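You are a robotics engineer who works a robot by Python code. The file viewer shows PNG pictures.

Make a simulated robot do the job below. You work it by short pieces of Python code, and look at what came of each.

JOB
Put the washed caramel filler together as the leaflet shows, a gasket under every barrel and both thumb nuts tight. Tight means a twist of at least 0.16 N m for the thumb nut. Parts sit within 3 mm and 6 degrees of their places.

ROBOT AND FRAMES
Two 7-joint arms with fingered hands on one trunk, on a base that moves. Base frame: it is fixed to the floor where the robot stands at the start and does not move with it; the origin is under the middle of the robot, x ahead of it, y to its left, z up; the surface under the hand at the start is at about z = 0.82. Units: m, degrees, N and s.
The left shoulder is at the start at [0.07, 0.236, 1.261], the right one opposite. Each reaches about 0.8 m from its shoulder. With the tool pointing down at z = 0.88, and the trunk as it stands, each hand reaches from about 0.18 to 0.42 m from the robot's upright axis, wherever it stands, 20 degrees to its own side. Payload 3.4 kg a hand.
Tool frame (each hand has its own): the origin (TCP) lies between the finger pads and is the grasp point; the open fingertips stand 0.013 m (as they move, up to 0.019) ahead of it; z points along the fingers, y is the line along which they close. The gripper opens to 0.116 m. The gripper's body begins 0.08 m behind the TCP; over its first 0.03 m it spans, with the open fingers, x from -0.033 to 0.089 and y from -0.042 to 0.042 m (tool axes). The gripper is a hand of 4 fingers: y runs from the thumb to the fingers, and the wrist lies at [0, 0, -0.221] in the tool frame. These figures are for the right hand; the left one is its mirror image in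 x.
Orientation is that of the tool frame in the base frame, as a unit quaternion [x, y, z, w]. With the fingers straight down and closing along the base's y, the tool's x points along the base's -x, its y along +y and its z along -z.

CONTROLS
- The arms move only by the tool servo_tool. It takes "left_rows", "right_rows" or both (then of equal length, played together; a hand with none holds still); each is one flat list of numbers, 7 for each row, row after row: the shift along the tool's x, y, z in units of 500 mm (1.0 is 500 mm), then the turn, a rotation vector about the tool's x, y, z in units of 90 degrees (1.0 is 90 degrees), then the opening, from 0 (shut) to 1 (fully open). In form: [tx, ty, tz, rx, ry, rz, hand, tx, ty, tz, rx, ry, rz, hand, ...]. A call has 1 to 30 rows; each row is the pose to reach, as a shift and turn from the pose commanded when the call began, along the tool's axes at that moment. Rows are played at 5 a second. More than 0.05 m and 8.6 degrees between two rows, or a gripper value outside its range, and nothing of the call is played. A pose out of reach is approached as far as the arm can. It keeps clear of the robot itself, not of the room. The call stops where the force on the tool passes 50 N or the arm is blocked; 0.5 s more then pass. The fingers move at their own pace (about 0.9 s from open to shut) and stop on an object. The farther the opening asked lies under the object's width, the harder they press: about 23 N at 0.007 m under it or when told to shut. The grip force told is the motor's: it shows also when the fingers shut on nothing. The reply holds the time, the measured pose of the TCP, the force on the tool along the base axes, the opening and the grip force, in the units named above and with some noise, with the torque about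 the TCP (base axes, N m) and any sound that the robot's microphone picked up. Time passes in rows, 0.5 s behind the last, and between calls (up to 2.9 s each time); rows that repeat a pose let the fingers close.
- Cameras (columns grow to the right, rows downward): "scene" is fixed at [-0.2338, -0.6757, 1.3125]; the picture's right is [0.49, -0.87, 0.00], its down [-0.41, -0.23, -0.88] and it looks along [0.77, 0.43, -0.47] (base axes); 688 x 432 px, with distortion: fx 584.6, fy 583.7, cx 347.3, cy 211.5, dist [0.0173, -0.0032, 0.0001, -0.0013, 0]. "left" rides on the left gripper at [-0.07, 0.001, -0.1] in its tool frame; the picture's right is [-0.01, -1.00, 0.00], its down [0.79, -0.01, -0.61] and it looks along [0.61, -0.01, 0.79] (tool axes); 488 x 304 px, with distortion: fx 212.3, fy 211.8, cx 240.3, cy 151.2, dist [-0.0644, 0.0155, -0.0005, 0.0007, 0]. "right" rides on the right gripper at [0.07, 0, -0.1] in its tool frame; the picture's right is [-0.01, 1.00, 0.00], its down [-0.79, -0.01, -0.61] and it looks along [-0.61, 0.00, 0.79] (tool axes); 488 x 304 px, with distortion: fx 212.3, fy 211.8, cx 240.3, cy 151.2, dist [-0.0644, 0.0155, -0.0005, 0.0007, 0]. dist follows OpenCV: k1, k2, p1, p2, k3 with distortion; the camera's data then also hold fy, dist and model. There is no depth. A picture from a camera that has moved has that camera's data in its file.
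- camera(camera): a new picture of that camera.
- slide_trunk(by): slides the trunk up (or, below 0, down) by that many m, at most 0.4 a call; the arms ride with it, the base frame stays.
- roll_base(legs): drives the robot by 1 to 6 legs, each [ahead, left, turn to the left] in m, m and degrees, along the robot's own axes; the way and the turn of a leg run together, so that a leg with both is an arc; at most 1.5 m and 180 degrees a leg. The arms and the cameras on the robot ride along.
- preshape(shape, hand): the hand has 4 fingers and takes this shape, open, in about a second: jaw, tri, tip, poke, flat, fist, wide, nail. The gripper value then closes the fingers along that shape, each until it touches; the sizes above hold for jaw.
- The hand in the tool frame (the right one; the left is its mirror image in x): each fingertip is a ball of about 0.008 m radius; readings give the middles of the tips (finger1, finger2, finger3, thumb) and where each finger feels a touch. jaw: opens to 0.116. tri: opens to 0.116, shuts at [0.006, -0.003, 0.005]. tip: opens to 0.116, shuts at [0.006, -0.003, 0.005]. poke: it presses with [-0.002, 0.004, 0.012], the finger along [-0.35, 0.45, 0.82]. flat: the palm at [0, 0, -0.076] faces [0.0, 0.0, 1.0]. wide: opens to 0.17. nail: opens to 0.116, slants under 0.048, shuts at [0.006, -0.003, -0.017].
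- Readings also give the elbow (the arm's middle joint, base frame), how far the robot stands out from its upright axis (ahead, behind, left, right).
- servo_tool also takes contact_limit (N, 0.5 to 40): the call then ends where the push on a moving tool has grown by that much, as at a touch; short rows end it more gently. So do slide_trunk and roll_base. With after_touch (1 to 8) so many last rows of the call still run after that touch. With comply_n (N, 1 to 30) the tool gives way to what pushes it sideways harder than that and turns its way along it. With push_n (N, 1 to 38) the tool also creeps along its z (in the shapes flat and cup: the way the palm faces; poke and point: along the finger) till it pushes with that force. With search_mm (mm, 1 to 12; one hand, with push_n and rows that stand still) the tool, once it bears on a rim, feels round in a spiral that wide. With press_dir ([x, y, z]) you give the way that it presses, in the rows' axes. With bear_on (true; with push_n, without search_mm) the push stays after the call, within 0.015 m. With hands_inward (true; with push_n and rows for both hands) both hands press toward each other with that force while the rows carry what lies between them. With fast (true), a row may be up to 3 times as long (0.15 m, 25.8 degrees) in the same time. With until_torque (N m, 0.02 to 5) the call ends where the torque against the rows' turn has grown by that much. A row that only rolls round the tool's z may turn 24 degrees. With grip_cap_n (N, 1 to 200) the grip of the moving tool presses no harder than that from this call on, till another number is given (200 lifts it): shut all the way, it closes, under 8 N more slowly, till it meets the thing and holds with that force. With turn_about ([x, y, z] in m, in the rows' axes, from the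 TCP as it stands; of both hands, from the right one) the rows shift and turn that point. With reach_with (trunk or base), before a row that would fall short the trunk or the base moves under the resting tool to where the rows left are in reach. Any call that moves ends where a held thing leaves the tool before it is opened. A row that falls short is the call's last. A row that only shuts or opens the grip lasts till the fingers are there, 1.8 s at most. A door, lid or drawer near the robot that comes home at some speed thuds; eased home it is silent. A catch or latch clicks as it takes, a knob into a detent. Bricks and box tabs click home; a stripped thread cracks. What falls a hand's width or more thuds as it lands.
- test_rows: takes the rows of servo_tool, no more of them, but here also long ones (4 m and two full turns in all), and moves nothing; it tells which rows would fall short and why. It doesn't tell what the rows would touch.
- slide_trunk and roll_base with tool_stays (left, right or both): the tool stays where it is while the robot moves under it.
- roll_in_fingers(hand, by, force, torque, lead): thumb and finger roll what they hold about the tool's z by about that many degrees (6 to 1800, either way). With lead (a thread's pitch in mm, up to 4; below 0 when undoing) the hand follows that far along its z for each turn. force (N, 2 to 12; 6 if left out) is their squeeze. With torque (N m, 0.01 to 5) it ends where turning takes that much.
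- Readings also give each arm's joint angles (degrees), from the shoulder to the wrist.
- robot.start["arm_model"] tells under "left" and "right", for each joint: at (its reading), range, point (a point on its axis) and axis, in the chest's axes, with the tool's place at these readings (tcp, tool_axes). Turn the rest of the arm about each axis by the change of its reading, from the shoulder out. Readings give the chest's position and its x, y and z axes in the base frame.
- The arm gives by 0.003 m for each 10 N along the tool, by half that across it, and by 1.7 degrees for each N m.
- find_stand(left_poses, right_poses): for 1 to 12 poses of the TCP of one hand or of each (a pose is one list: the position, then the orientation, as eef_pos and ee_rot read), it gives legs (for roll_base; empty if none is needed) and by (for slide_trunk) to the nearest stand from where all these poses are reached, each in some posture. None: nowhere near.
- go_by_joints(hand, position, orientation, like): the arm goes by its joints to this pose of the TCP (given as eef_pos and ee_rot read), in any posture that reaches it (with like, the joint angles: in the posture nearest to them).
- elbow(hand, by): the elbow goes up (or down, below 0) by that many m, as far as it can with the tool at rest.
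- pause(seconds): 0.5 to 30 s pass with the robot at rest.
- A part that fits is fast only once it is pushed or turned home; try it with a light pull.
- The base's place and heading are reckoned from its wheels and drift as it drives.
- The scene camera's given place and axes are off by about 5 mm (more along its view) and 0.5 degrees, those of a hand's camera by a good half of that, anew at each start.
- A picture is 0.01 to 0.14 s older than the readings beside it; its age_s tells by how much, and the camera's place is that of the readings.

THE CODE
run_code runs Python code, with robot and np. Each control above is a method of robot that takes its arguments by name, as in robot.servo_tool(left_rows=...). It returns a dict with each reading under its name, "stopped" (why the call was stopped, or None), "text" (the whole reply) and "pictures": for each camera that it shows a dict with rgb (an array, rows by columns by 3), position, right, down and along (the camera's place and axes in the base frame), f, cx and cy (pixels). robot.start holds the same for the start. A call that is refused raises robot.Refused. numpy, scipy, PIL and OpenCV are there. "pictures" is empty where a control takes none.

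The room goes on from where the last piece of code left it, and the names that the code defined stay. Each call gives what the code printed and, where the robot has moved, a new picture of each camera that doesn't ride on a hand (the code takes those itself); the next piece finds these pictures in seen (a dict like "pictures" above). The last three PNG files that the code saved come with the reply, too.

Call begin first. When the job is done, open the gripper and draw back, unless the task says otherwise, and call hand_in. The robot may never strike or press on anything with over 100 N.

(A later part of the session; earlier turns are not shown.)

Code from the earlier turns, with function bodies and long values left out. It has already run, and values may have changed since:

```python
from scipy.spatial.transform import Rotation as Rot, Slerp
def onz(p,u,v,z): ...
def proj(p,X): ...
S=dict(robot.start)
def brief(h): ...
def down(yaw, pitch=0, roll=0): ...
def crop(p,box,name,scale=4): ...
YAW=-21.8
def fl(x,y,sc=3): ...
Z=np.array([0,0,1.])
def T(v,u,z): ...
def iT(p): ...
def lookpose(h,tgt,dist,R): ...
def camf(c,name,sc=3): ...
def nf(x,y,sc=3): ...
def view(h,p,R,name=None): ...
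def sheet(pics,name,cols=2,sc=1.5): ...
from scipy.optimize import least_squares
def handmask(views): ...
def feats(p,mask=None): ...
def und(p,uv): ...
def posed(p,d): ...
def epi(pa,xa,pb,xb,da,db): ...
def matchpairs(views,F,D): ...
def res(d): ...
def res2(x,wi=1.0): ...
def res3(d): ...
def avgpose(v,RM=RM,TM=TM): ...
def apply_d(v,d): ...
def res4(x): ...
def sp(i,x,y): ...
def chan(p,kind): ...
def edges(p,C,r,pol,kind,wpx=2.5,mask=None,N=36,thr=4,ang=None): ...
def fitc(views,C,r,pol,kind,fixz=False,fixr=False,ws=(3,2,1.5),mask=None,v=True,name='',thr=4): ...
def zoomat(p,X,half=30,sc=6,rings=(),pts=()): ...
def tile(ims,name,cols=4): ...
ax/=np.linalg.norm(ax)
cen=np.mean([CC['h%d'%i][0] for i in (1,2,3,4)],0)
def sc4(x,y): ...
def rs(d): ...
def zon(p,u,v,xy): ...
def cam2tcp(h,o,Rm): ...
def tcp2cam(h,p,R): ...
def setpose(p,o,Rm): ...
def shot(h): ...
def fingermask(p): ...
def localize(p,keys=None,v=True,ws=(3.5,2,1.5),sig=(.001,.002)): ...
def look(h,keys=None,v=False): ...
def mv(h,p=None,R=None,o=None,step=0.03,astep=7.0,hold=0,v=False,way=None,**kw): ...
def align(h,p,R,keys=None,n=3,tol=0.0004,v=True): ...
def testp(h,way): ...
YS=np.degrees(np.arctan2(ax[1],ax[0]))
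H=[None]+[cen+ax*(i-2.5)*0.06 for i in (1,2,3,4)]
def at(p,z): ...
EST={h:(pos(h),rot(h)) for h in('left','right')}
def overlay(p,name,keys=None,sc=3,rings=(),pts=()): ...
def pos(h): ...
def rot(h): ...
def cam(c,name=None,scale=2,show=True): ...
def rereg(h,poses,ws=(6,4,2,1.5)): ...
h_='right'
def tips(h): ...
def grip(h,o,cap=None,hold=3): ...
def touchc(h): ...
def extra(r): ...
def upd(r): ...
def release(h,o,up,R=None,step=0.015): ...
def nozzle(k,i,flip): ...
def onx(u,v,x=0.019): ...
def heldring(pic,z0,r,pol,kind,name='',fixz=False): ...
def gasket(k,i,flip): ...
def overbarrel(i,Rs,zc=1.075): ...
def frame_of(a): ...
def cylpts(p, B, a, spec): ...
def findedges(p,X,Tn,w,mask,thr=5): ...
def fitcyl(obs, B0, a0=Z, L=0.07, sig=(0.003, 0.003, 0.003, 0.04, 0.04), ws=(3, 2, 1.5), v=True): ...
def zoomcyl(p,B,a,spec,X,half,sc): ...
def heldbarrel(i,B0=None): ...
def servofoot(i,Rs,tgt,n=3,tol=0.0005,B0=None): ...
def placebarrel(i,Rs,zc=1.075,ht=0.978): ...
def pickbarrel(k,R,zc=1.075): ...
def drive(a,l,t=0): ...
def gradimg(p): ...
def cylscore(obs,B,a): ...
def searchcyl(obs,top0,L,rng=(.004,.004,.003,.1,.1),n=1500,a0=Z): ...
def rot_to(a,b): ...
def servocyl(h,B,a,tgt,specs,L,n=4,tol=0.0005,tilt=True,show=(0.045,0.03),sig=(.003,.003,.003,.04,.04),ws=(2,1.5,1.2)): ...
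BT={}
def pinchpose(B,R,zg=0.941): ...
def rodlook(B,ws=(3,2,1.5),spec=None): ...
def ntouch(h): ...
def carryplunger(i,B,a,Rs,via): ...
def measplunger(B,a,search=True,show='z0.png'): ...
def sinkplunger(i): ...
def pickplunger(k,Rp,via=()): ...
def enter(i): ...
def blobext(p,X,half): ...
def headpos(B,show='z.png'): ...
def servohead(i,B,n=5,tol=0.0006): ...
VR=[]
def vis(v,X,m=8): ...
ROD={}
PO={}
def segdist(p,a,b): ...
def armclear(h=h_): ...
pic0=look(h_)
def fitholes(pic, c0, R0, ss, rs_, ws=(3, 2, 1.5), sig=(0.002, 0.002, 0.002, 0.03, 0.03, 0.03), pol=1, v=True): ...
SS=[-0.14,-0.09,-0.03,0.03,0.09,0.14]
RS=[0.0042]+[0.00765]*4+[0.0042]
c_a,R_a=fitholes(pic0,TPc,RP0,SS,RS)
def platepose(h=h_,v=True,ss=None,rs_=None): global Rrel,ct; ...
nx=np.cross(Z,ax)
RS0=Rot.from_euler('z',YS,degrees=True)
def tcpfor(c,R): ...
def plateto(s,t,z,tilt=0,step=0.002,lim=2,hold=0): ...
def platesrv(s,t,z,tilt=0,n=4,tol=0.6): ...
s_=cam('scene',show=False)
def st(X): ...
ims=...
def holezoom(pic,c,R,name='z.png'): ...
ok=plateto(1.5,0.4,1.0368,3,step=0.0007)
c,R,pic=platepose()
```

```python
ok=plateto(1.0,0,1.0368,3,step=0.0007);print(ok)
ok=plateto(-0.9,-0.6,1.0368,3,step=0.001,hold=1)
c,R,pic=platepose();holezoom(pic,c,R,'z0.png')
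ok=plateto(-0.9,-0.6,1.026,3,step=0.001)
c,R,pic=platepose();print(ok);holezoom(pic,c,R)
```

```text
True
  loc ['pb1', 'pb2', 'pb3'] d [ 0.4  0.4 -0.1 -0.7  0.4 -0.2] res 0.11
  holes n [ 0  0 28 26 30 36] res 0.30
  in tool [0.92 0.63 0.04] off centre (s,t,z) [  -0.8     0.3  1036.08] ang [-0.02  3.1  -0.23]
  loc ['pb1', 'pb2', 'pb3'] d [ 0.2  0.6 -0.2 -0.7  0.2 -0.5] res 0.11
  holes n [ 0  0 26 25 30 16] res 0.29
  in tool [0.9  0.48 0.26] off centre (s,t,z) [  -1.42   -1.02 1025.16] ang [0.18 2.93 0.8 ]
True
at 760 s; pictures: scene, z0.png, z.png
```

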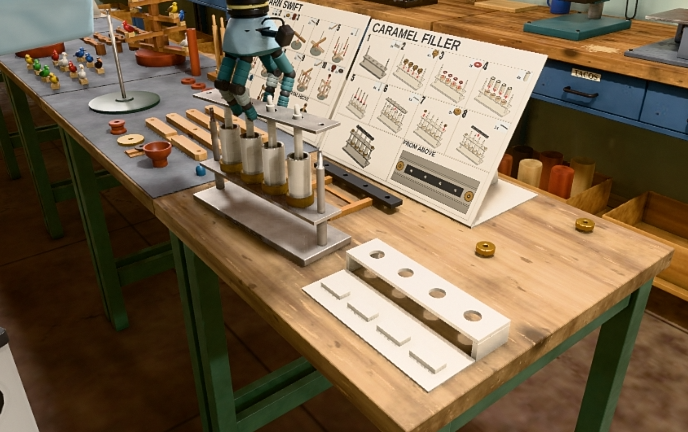

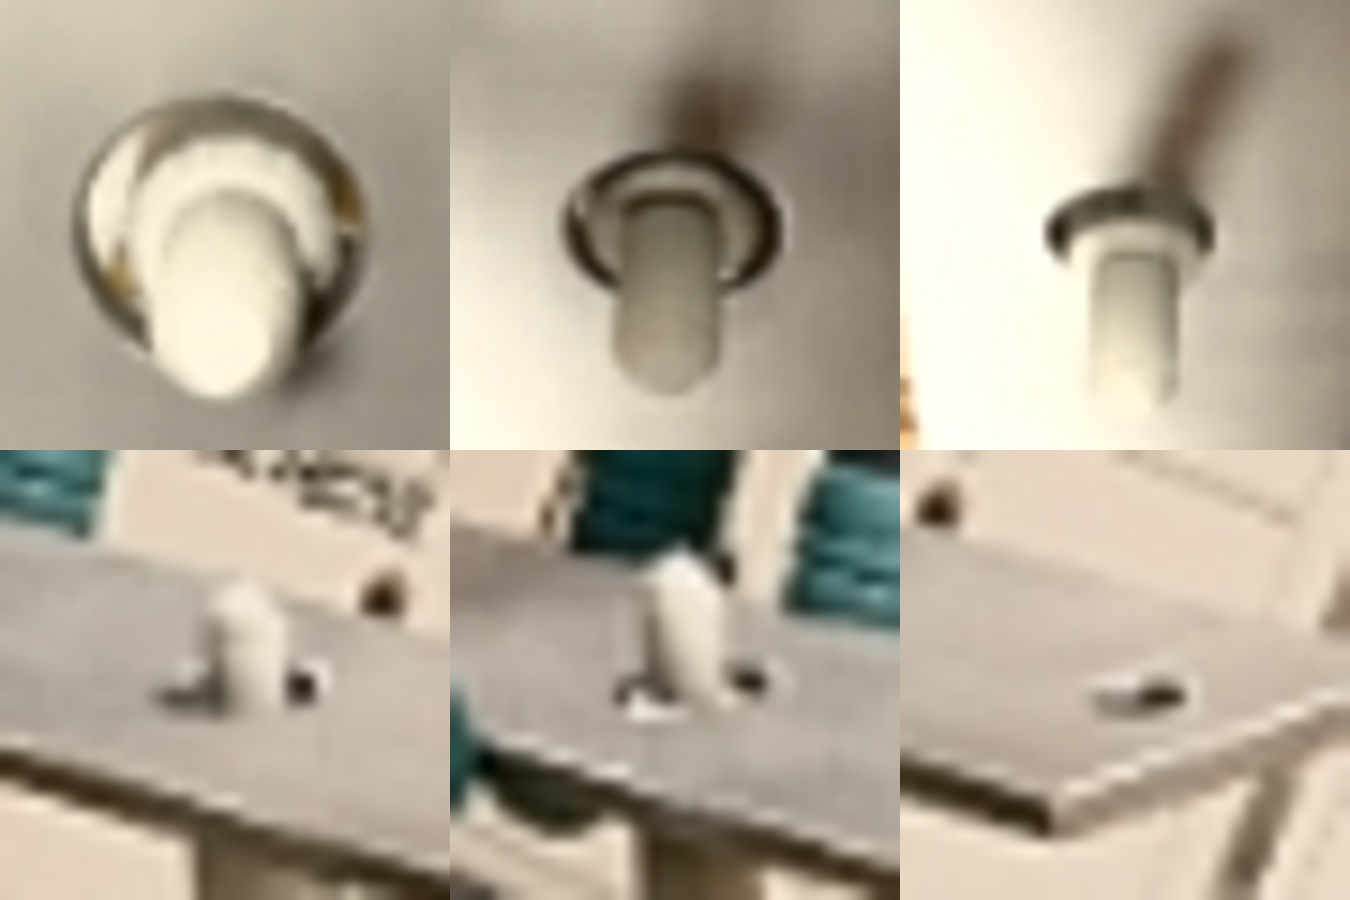

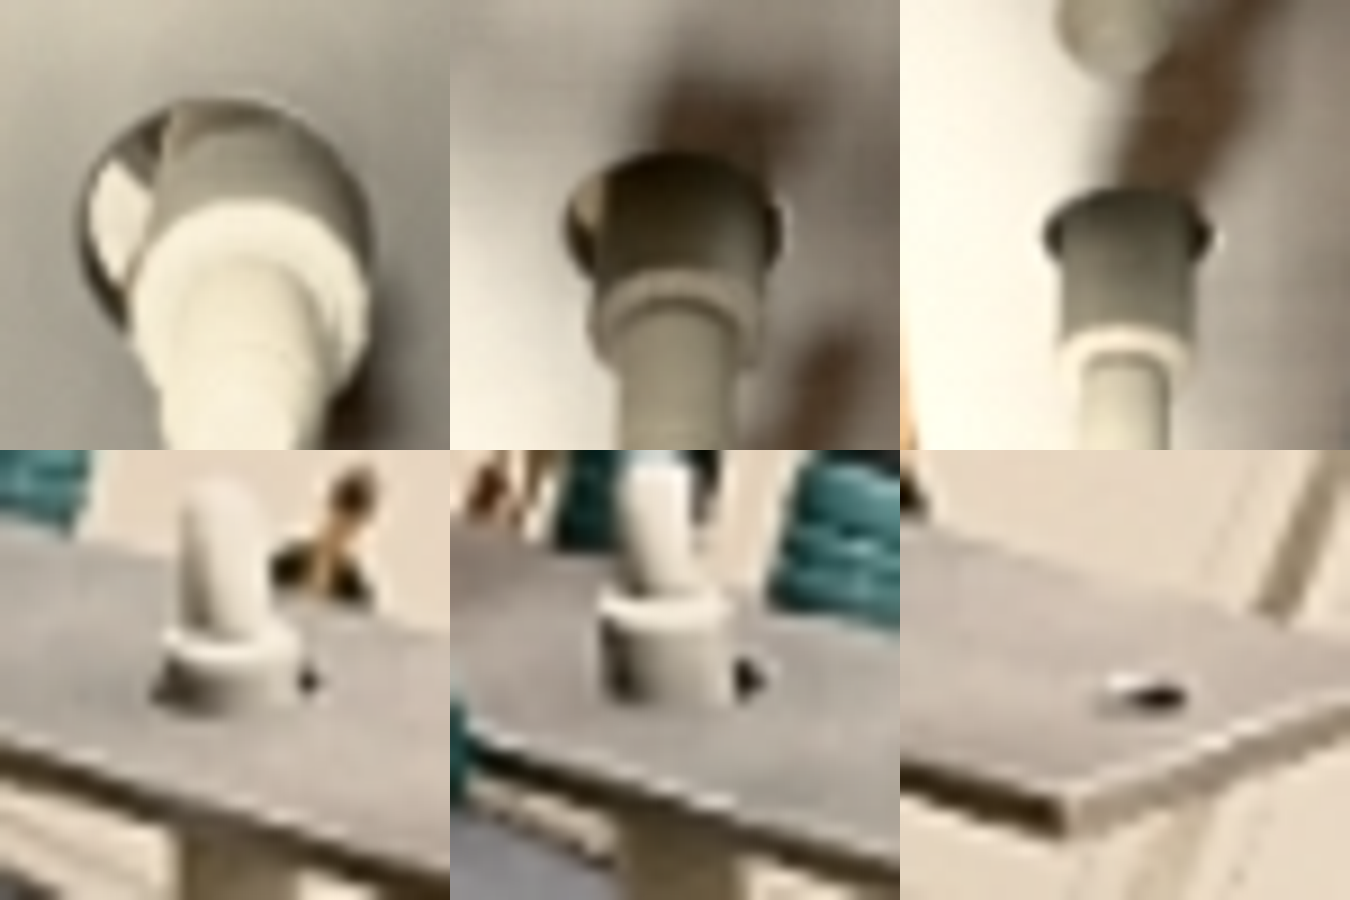

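```python
ct=np.array([0.00085,0.00065,0.00025])
def edgefit(pic,c0,R0,w0=0.0465,srange=(-0.055,0.14),ws=(3,2,1.5)):
    x=np.zeros(3);mask=fingermask(pic);sv=np.linspace(*srange,50)
    def geo(x): return c0+R0.apply([0,x[0],0]),R0*Rot.from_rotvec([0,0,x[1]])
    def pts(x):
        c,R=geo(x);X=np.vstack([np.c_[sv,0*sv+sg*(w0+x[2])/2,0*sv] for sg in(-1,1)]);return c+R.apply(X),np.tile(R.apply([1,0,0]),(len(X),1))
    for w in ws:
        e,nr=findedges(pic,*pts(x),w,mask,thr=6);ok=~np.isnan(e[:,0])
        raw=lambda x:((proj(pic,pts(x)[0])-e)*nr).sum(1)[ok]
        x=least_squares(lambda x:np.r_[raw(x),x/[.01,.1,.01]],x,loss='cauchy',f_scale=0.35,x_scale=[.001,.01,.001]).x
    return (*geo(x),w0+x[2],ok.sum(),np.median(abs(raw(x))))
Rrel=pic0['R'].inv()*R_a
PW=0.0465
def platepose(h=h_,v=True):
    global ct,Rrel
    pic=look(h,v=False)
    c,R,w,n_,res=edgefit(pic,pic['tcp']+pic['R'].apply(ct),pic['R']*Rrel,PW)
    ct=pic['R'].inv().apply(c-pic['tcp']);Rrel=pic['R'].inv()*R
    if v: print('  w %.4f n %d res %.2f'%(w,n_,res),'in tool',np.round(ct*1000,2),'off centre (s,t,z)',np.round([(c-cen)@ax*1000,(c-cen)@nx*1000,c[2]*1000],2),'ang',np.round(np.degrees((RS0.inv()*R).as_rotvec()),2))
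    return c,R,pic
c,R,pic=platepose();c,R,pic=platepose()
print('posts',st(PO['R']),st(PO['L']))
assert plateto(0,0,1.02,0,step=0.002)
c,R,pic=platesrv(0.3,0.2,0.9995,0,tol=0.4,n=5)
s_=cam('scene',show=False)
overlay(pic,'o.png',rings=[(c+R.apply([s,0,0]),r) for s,r in zip(SS,RS)])
tile([zoomat(s_,at(X,0.99),25,14,rings=[(c+R.apply([s,0,0]),0.0042),(at(X,0.989),0.003,(255,0,0))]) for X,s in((PO['L'],0.14),(PO['R'],-0.14))],'s.png')
```

```text
w 0.0472 n 68 res 0.32 in tool [0.85 0.48 0.25] off centre (s,t,z) [  -1.35   -1.05 1025.12] ang [-1.29  2.78  0.84]
  w 0.0467 n 71 res 0.37 in tool [0.85 0.3  0.25] off centre (s,t,z) [  -1.35   -1.2  1025.14] ang [-1.29  2.78  0.75]
posts [-139.8   -0.1  892. ] [140.7   0.5 892. ]
  err [ 0.1  -0.13 21.04] [-0.17  0.11 -0.03] F [0.0, -0.2, -1.7]
  err [0.14 0.24 0.33] [-0.1   0.06 -0.16] F [0.1, -0.1, -2.4]
at 764 s; pictures: scene, o.png, s.png
```

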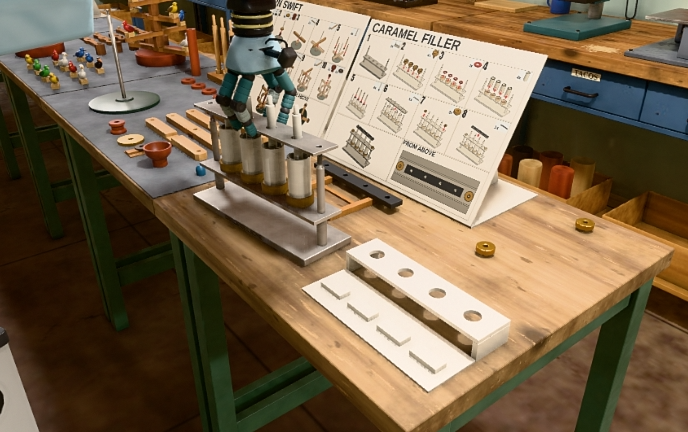

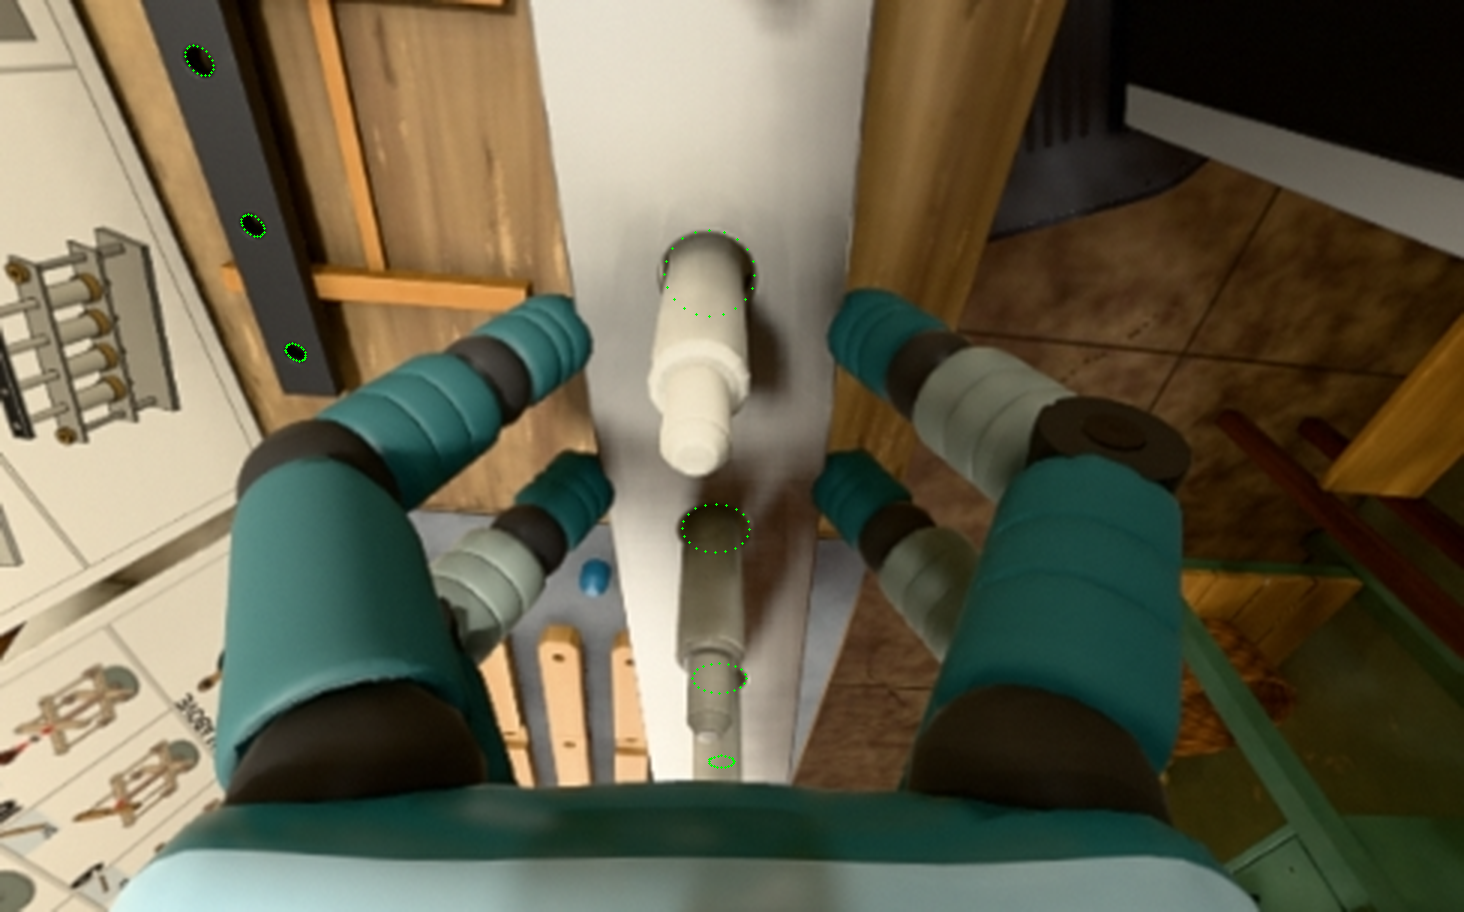

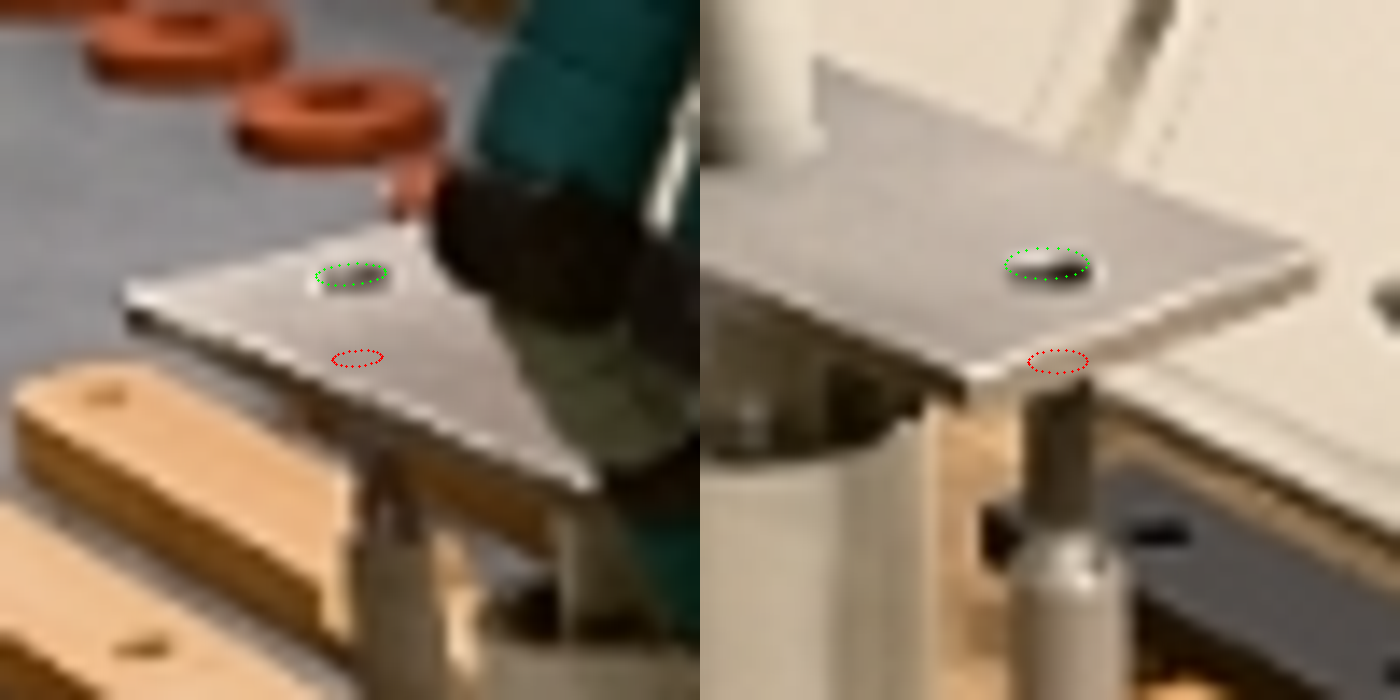

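```python
ok=plateto(0.3,0.2,0.972,0,step=0.001,lim=2.5)
c,R,pic=platepose();brief(h_)
s_=cam('scene',show=False)
overlay(pic,'o.png',rings=[(c+R.apply([s,0,0]),r) for s,r in zip(SS,RS)])
tile([zoomat(s_,at(cen,0.99),75,7)],'s.png')
```

```text
>> stopped in row 7 (right hand): the force on the tool changed by as much as was asked; the commanded pose now lies on the row's line, as far along as the tool got
  w 0.0473 n 59 res 0.20 in tool [0.85 0.61 0.25] off centre (s,t,z) [  0.05   0.14 996.53] ang [-0.15  0.03 -0.01]
right t 765.7 p [ 0.4665 -0.1361  0.9964] yaw 73.1 z [-0.0004  0.0072 -1.    ] F [-0.4, -0.4, -0.9] M [-0.03, -0.01, 0.11] w 0.0429 ff 18.4 stop stopped in row 7 (right hand): the force on the tool changed by as much as was asked; the commanded pose now lies on the row's line, as far along as the tool got
at 766 s; pictures: scene, o.png, s.png
```

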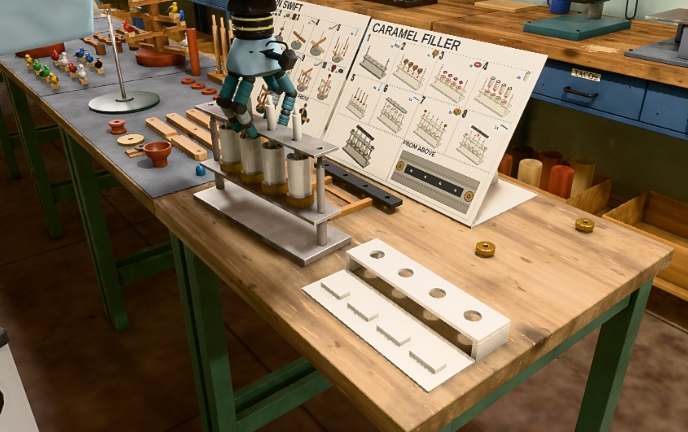

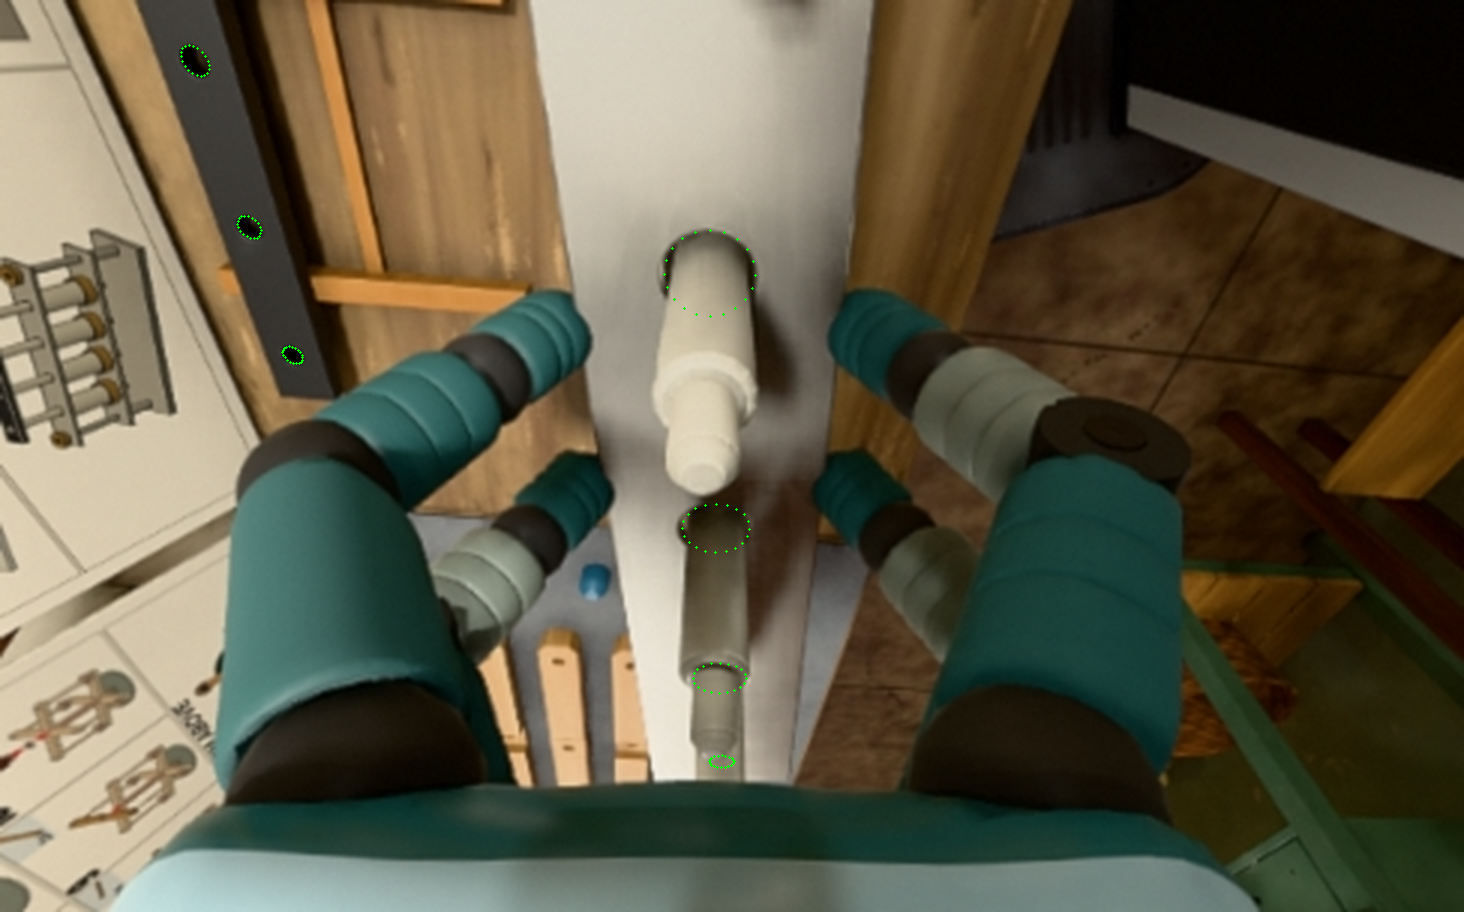

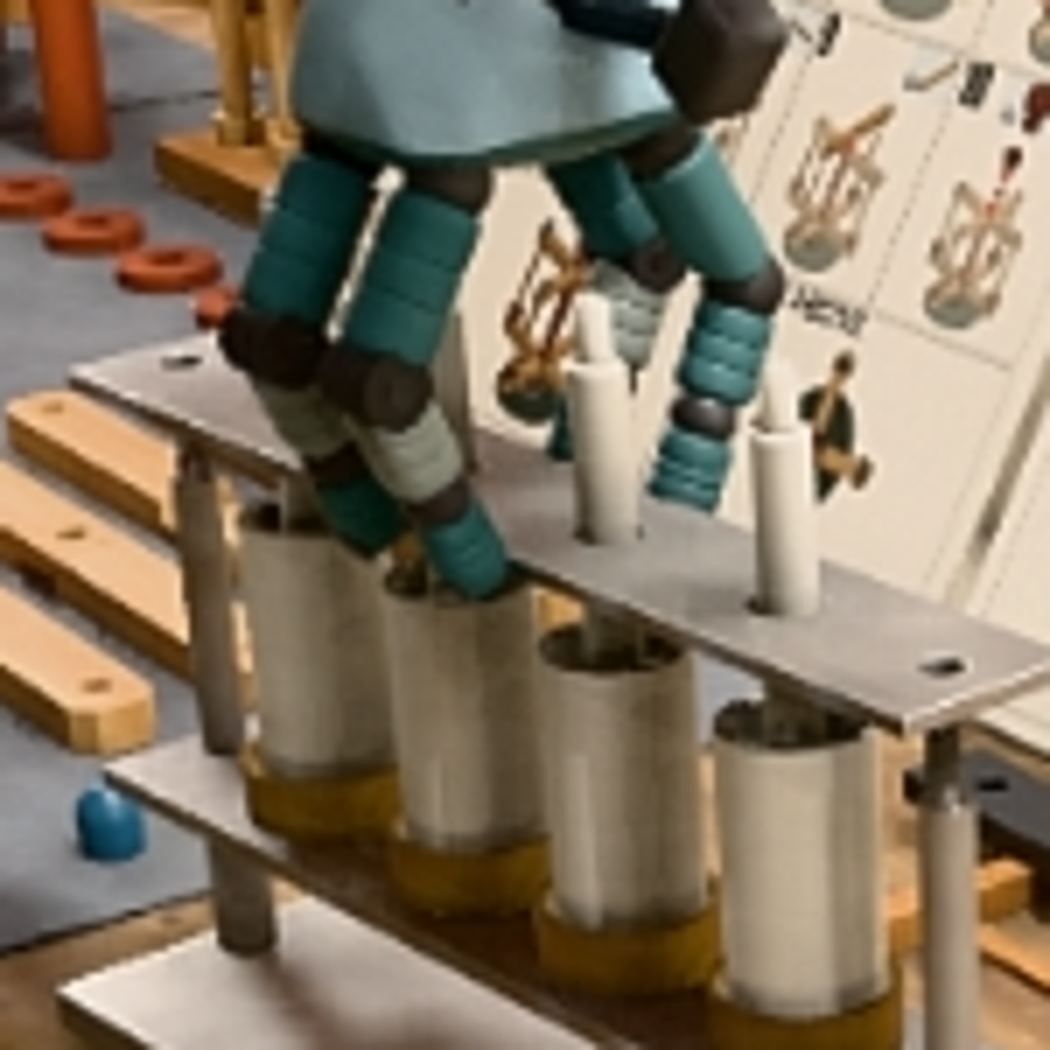

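```python
def wrench(h=h_,n=4,show=True):
    Fs=[];Ms=[]
    for k in range(n):
        r=upd(robot.pause(seconds=0.5));Fs.append(S.get(h+'_mean force',S[h+'_contact_force']));Ms.append(S[h+'_moment'])
    F=np.mean(Fs,0);M=np.mean(Ms,0)
    if show: print('  F(s,t,z)',np.round([F@ax,F@nx,F[2]],2),'M(s,t,z)',np.round([M@ax,M@nx,M[2]],3),'sdM',np.round(np.std(Ms,0),3))
    return F,M
wrench(n=6)
s_=cam('scene',show=False)
tile([zoomat(s_,at(X,0.99),20,17,rings=[(c+R.apply([s,0,0]),0.0042),(at(X,0.989),0.003,(255,0,0))]) for X,s in((PO['L'],0.14),(PO['R'],-0.14))],'s.png')
```

```text
F(s,t,z) [-0.61  0.58 -1.39] M(s,t,z) [0.01  0.013 0.067] sdM [0.013 0.014 0.019]
at 769 s; pictures: scene, s.png
```

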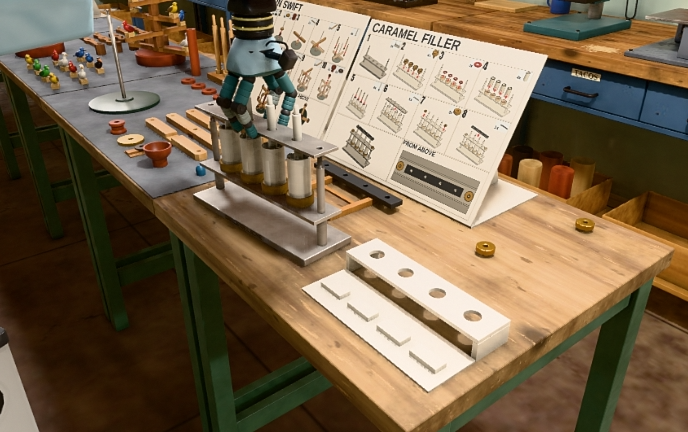

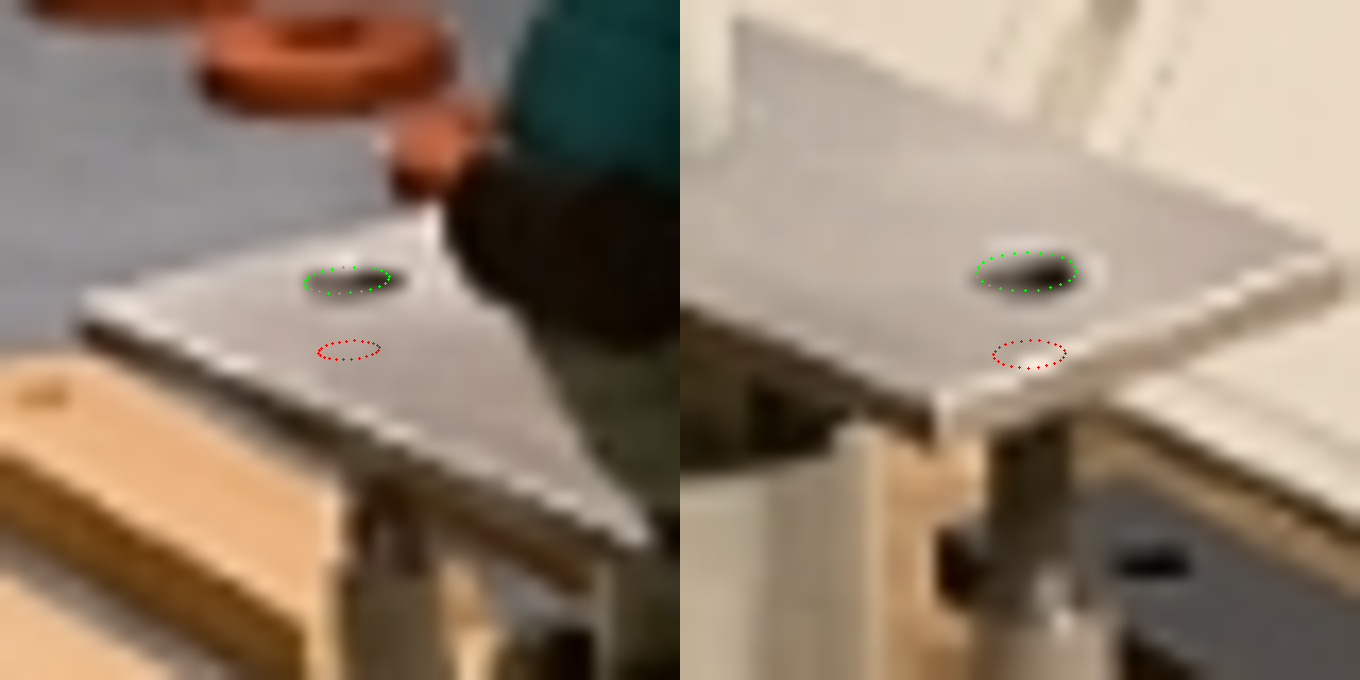

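```python
p0,R0=EST[h_]
mv(h_,p0-ax*0.0006+nx*0.0003,Rot.from_euler('z',0.12,degrees=True)*R0,hold=1)
wrench(n=3)
p0,R0=EST[h_]
mv(h_,p0-Z*0.008,R0,step=0.0007,contact_limit=4)
c,R,pic=platepose();wrench(n=3)
s_=cam('scene',show=False)
tile([zoomat(s_,at(X,0.99),20,17) for X in(PO['L'],PO['R'])],'s.png')
```

```text
F(s,t,z) [ 0.19 -0.04 -1.74] M(s,t,z) [ 0.008 -0.026  0.017] sdM [0.017 0.008 0.009]
  w 0.0472 n 66 res 0.31 in tool [0.85 0.5  0.25] off centre (s,t,z) [ -0.25   0.47 989.34] ang [-0.09  0.01 -0.31]
  F(s,t,z) [ 0.07  0.12 -1.89] M(s,t,z) [0.003 0.001 0.017] sdM [0.008 0.017 0.033]
at 775 s; pictures: scene, s.png
```

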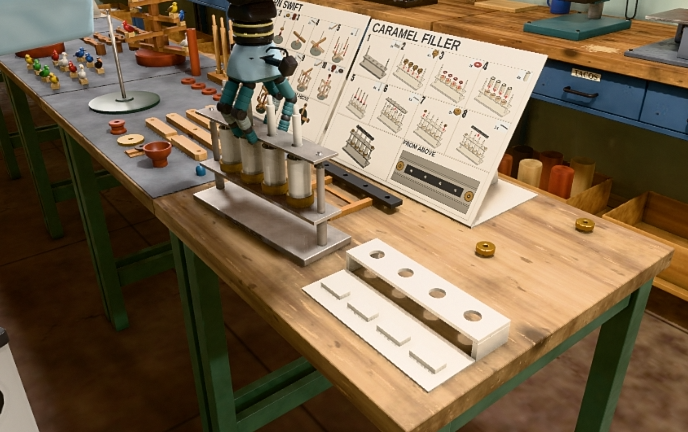

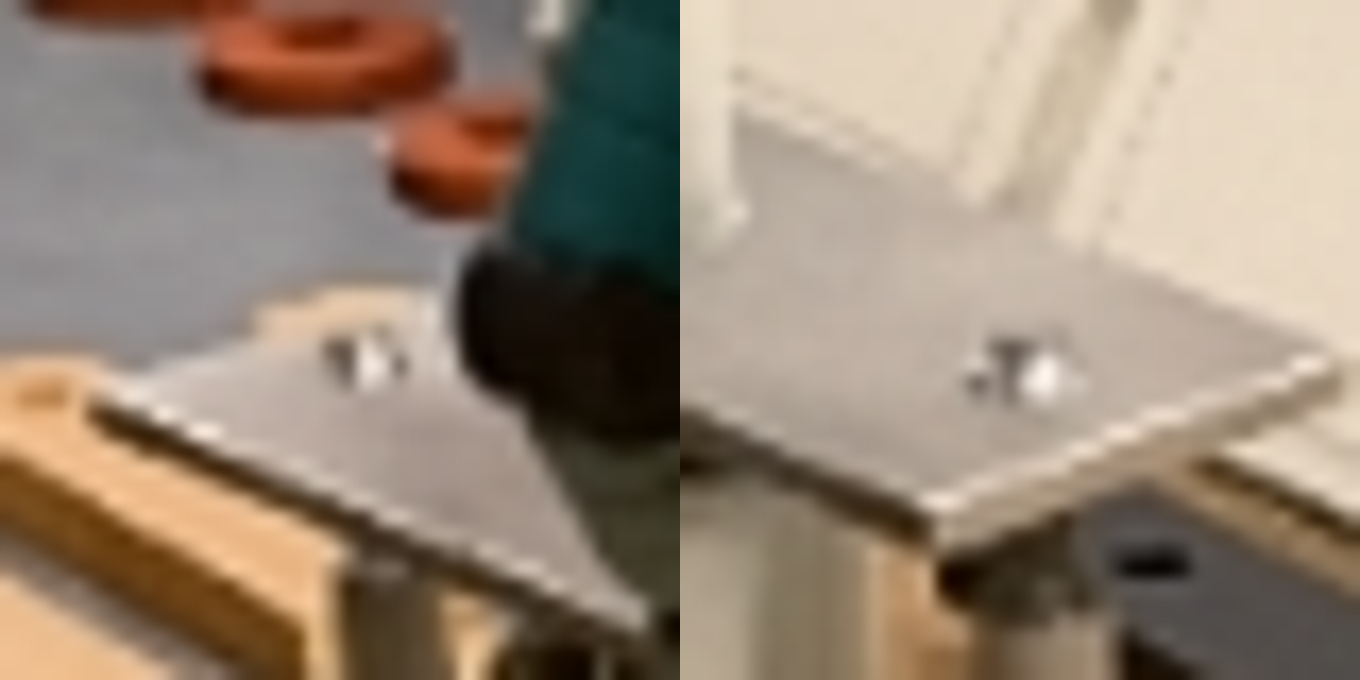

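```python
p0,R0=EST[h_]
mv(h_,p0-Z*0.018,R0,step=0.001,contact_limit=3)
c,R,pic=platepose();wrench(n=2);print(S.get('right_touch'))
s_=cam('scene',show=False)
tile([zoomat(s_,at(cen,0.99),75,7)],'s.png');overlay(pic,'o.png')
```

```text
>> stopped in row 16 (right hand): the force on the tool changed by as much as was asked; the commanded pose now lies on the row's line, as far along as the tool got
  w 0.0467 n 67 res 0.22 in tool [0.85 0.08 0.25] off centre (s,t,z) [ -0.47   0.17 975.79] ang [-0.15 -0.08 -0.23]
  F(s,t,z) [ 0.19  0.06 -1.16] M(s,t,z) [ 0.009  0.023 -0.025] sdM [0.03  0.015 0.015]
[[0.0193, 0.0239, 0.0041], [-0.0181, 0.0239, 0.0037], [-0.0189, -0.0241, 0.0047], [0.0189, -0.024, 0.0038]]
at 780 s; pictures: scene, s.png, o.png
```

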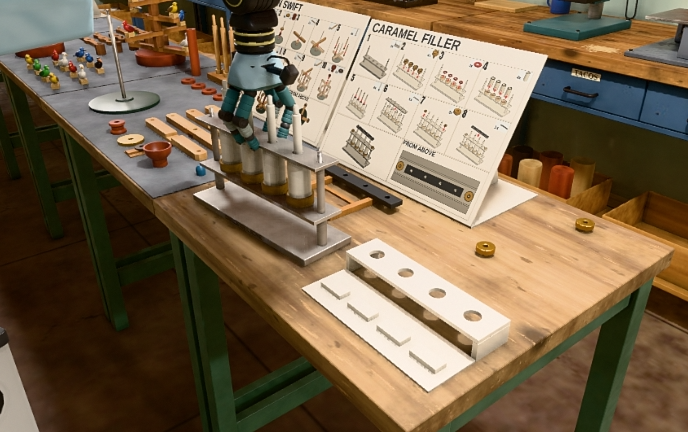

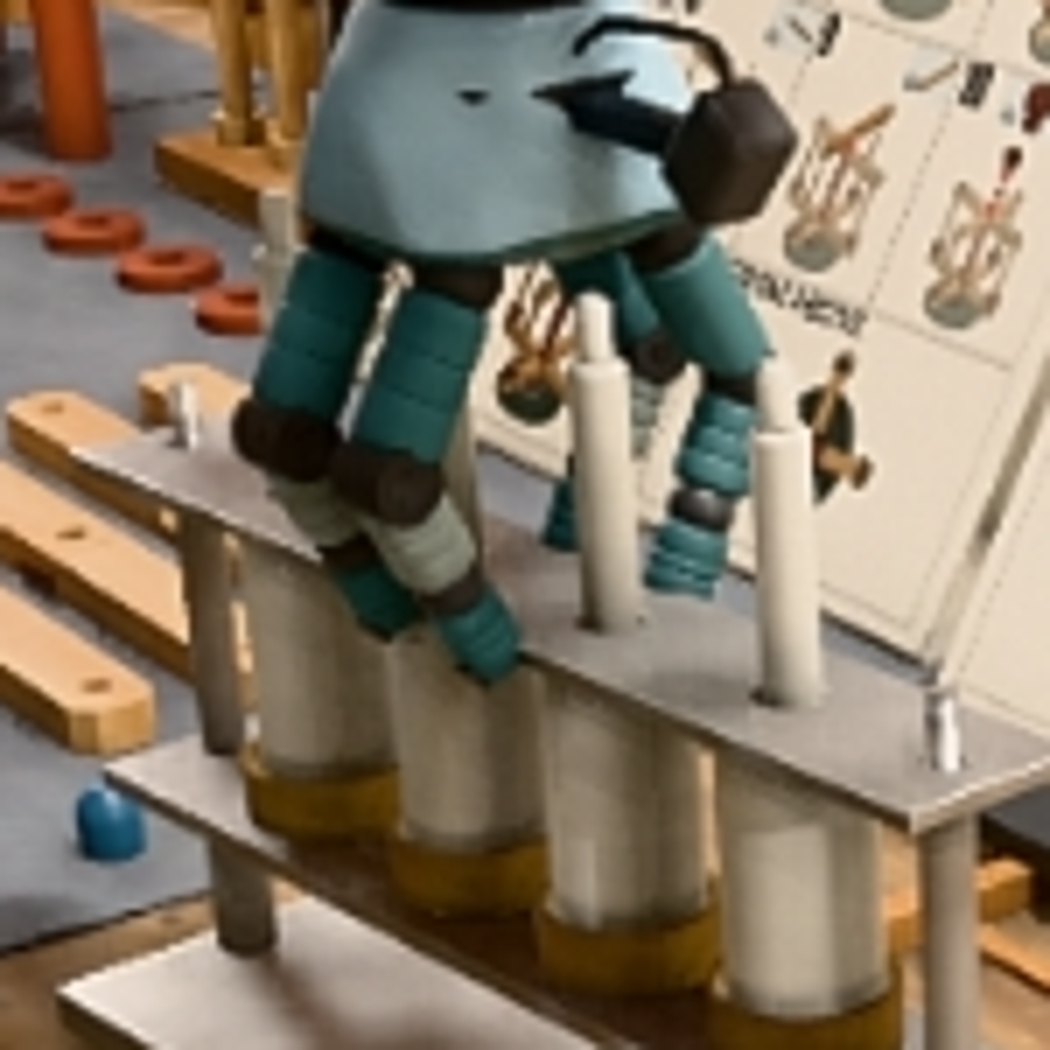

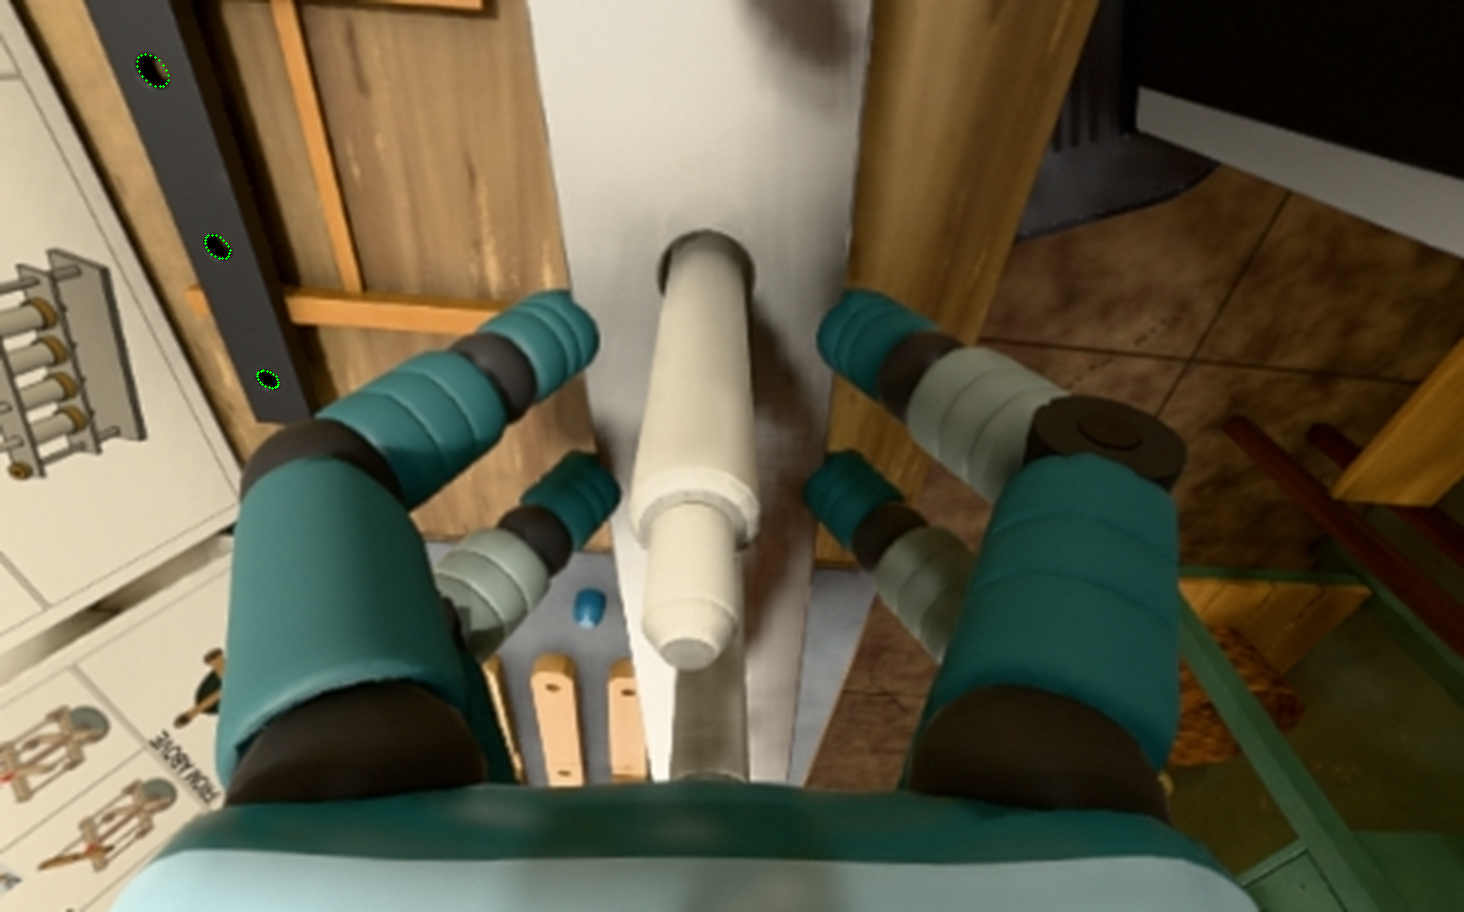

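```python
release(h_,0.55,1.10)
VN=[]
for p_,R_ in [(T(0.50,0.17,1.10),down(YS,-15)),(T(0.55,0.19,1.09),down(YAW+10,-20)),(T(0.56,-0.08,1.09),down(YAW,-25)),(T(0.50,-0.10,1.10),down(YS-180,-10)),(T(0.50,-0.08,1.10),down(YAW+30,-10))]:
    mv(h_,p_,R_,o=0.9,hold=1); VN.append(look(h_,v=True))
sheet(VN,'v.png')
ims=[]
for nm in 'RL':
    vs=[v for v in VN if vis(v,at(PO[nm],0.98))]
    ims+=[zoomat(v,at(PO[nm],0.983),18,10,rings=[(at(PO[nm],0.9755),0.0042),(at(PO[nm],0.991),0.003,(255,0,0))]) for v in vs[:4]]+[np.zeros((360,360,3),np.uint8)]*max(0,4-len(vs))
tile(ims,'z.png',4)
```

```text
loc ['pb2', 'pb3'] d [ 0.5 -0.2 -0.1  0.4  0.6  0.4] res 0.10
  loc ['pb2', 'pb3', 'rk1'] d [ 0.1 -0.4 -0.4  1.1 -0.4 -0.7] res 0.08
  loc ['pb0', 'pb1', 'rk1', 'rk2', 'rk3', 'rk4'] d [ 0.2 -0.3  0.1  0.8  0.2 -1.6] res 0.11
  loc ['pb0', 'pb1', 'rk1', 'rk2', 'rk3', 'rk4'] d [ 0.2  0.   0.  -1.2  0.9 -3. ] res 0.20
  loc ['pb0', 'pb1', 'pb2', 'pb3', 'rk1', 'rk2', 'rk3'] d [ 0.2  0.8 -1.  -0.9  0.9 -1.6] res 0.18
at 798 s; pictures: scene, v.png, z.png
```

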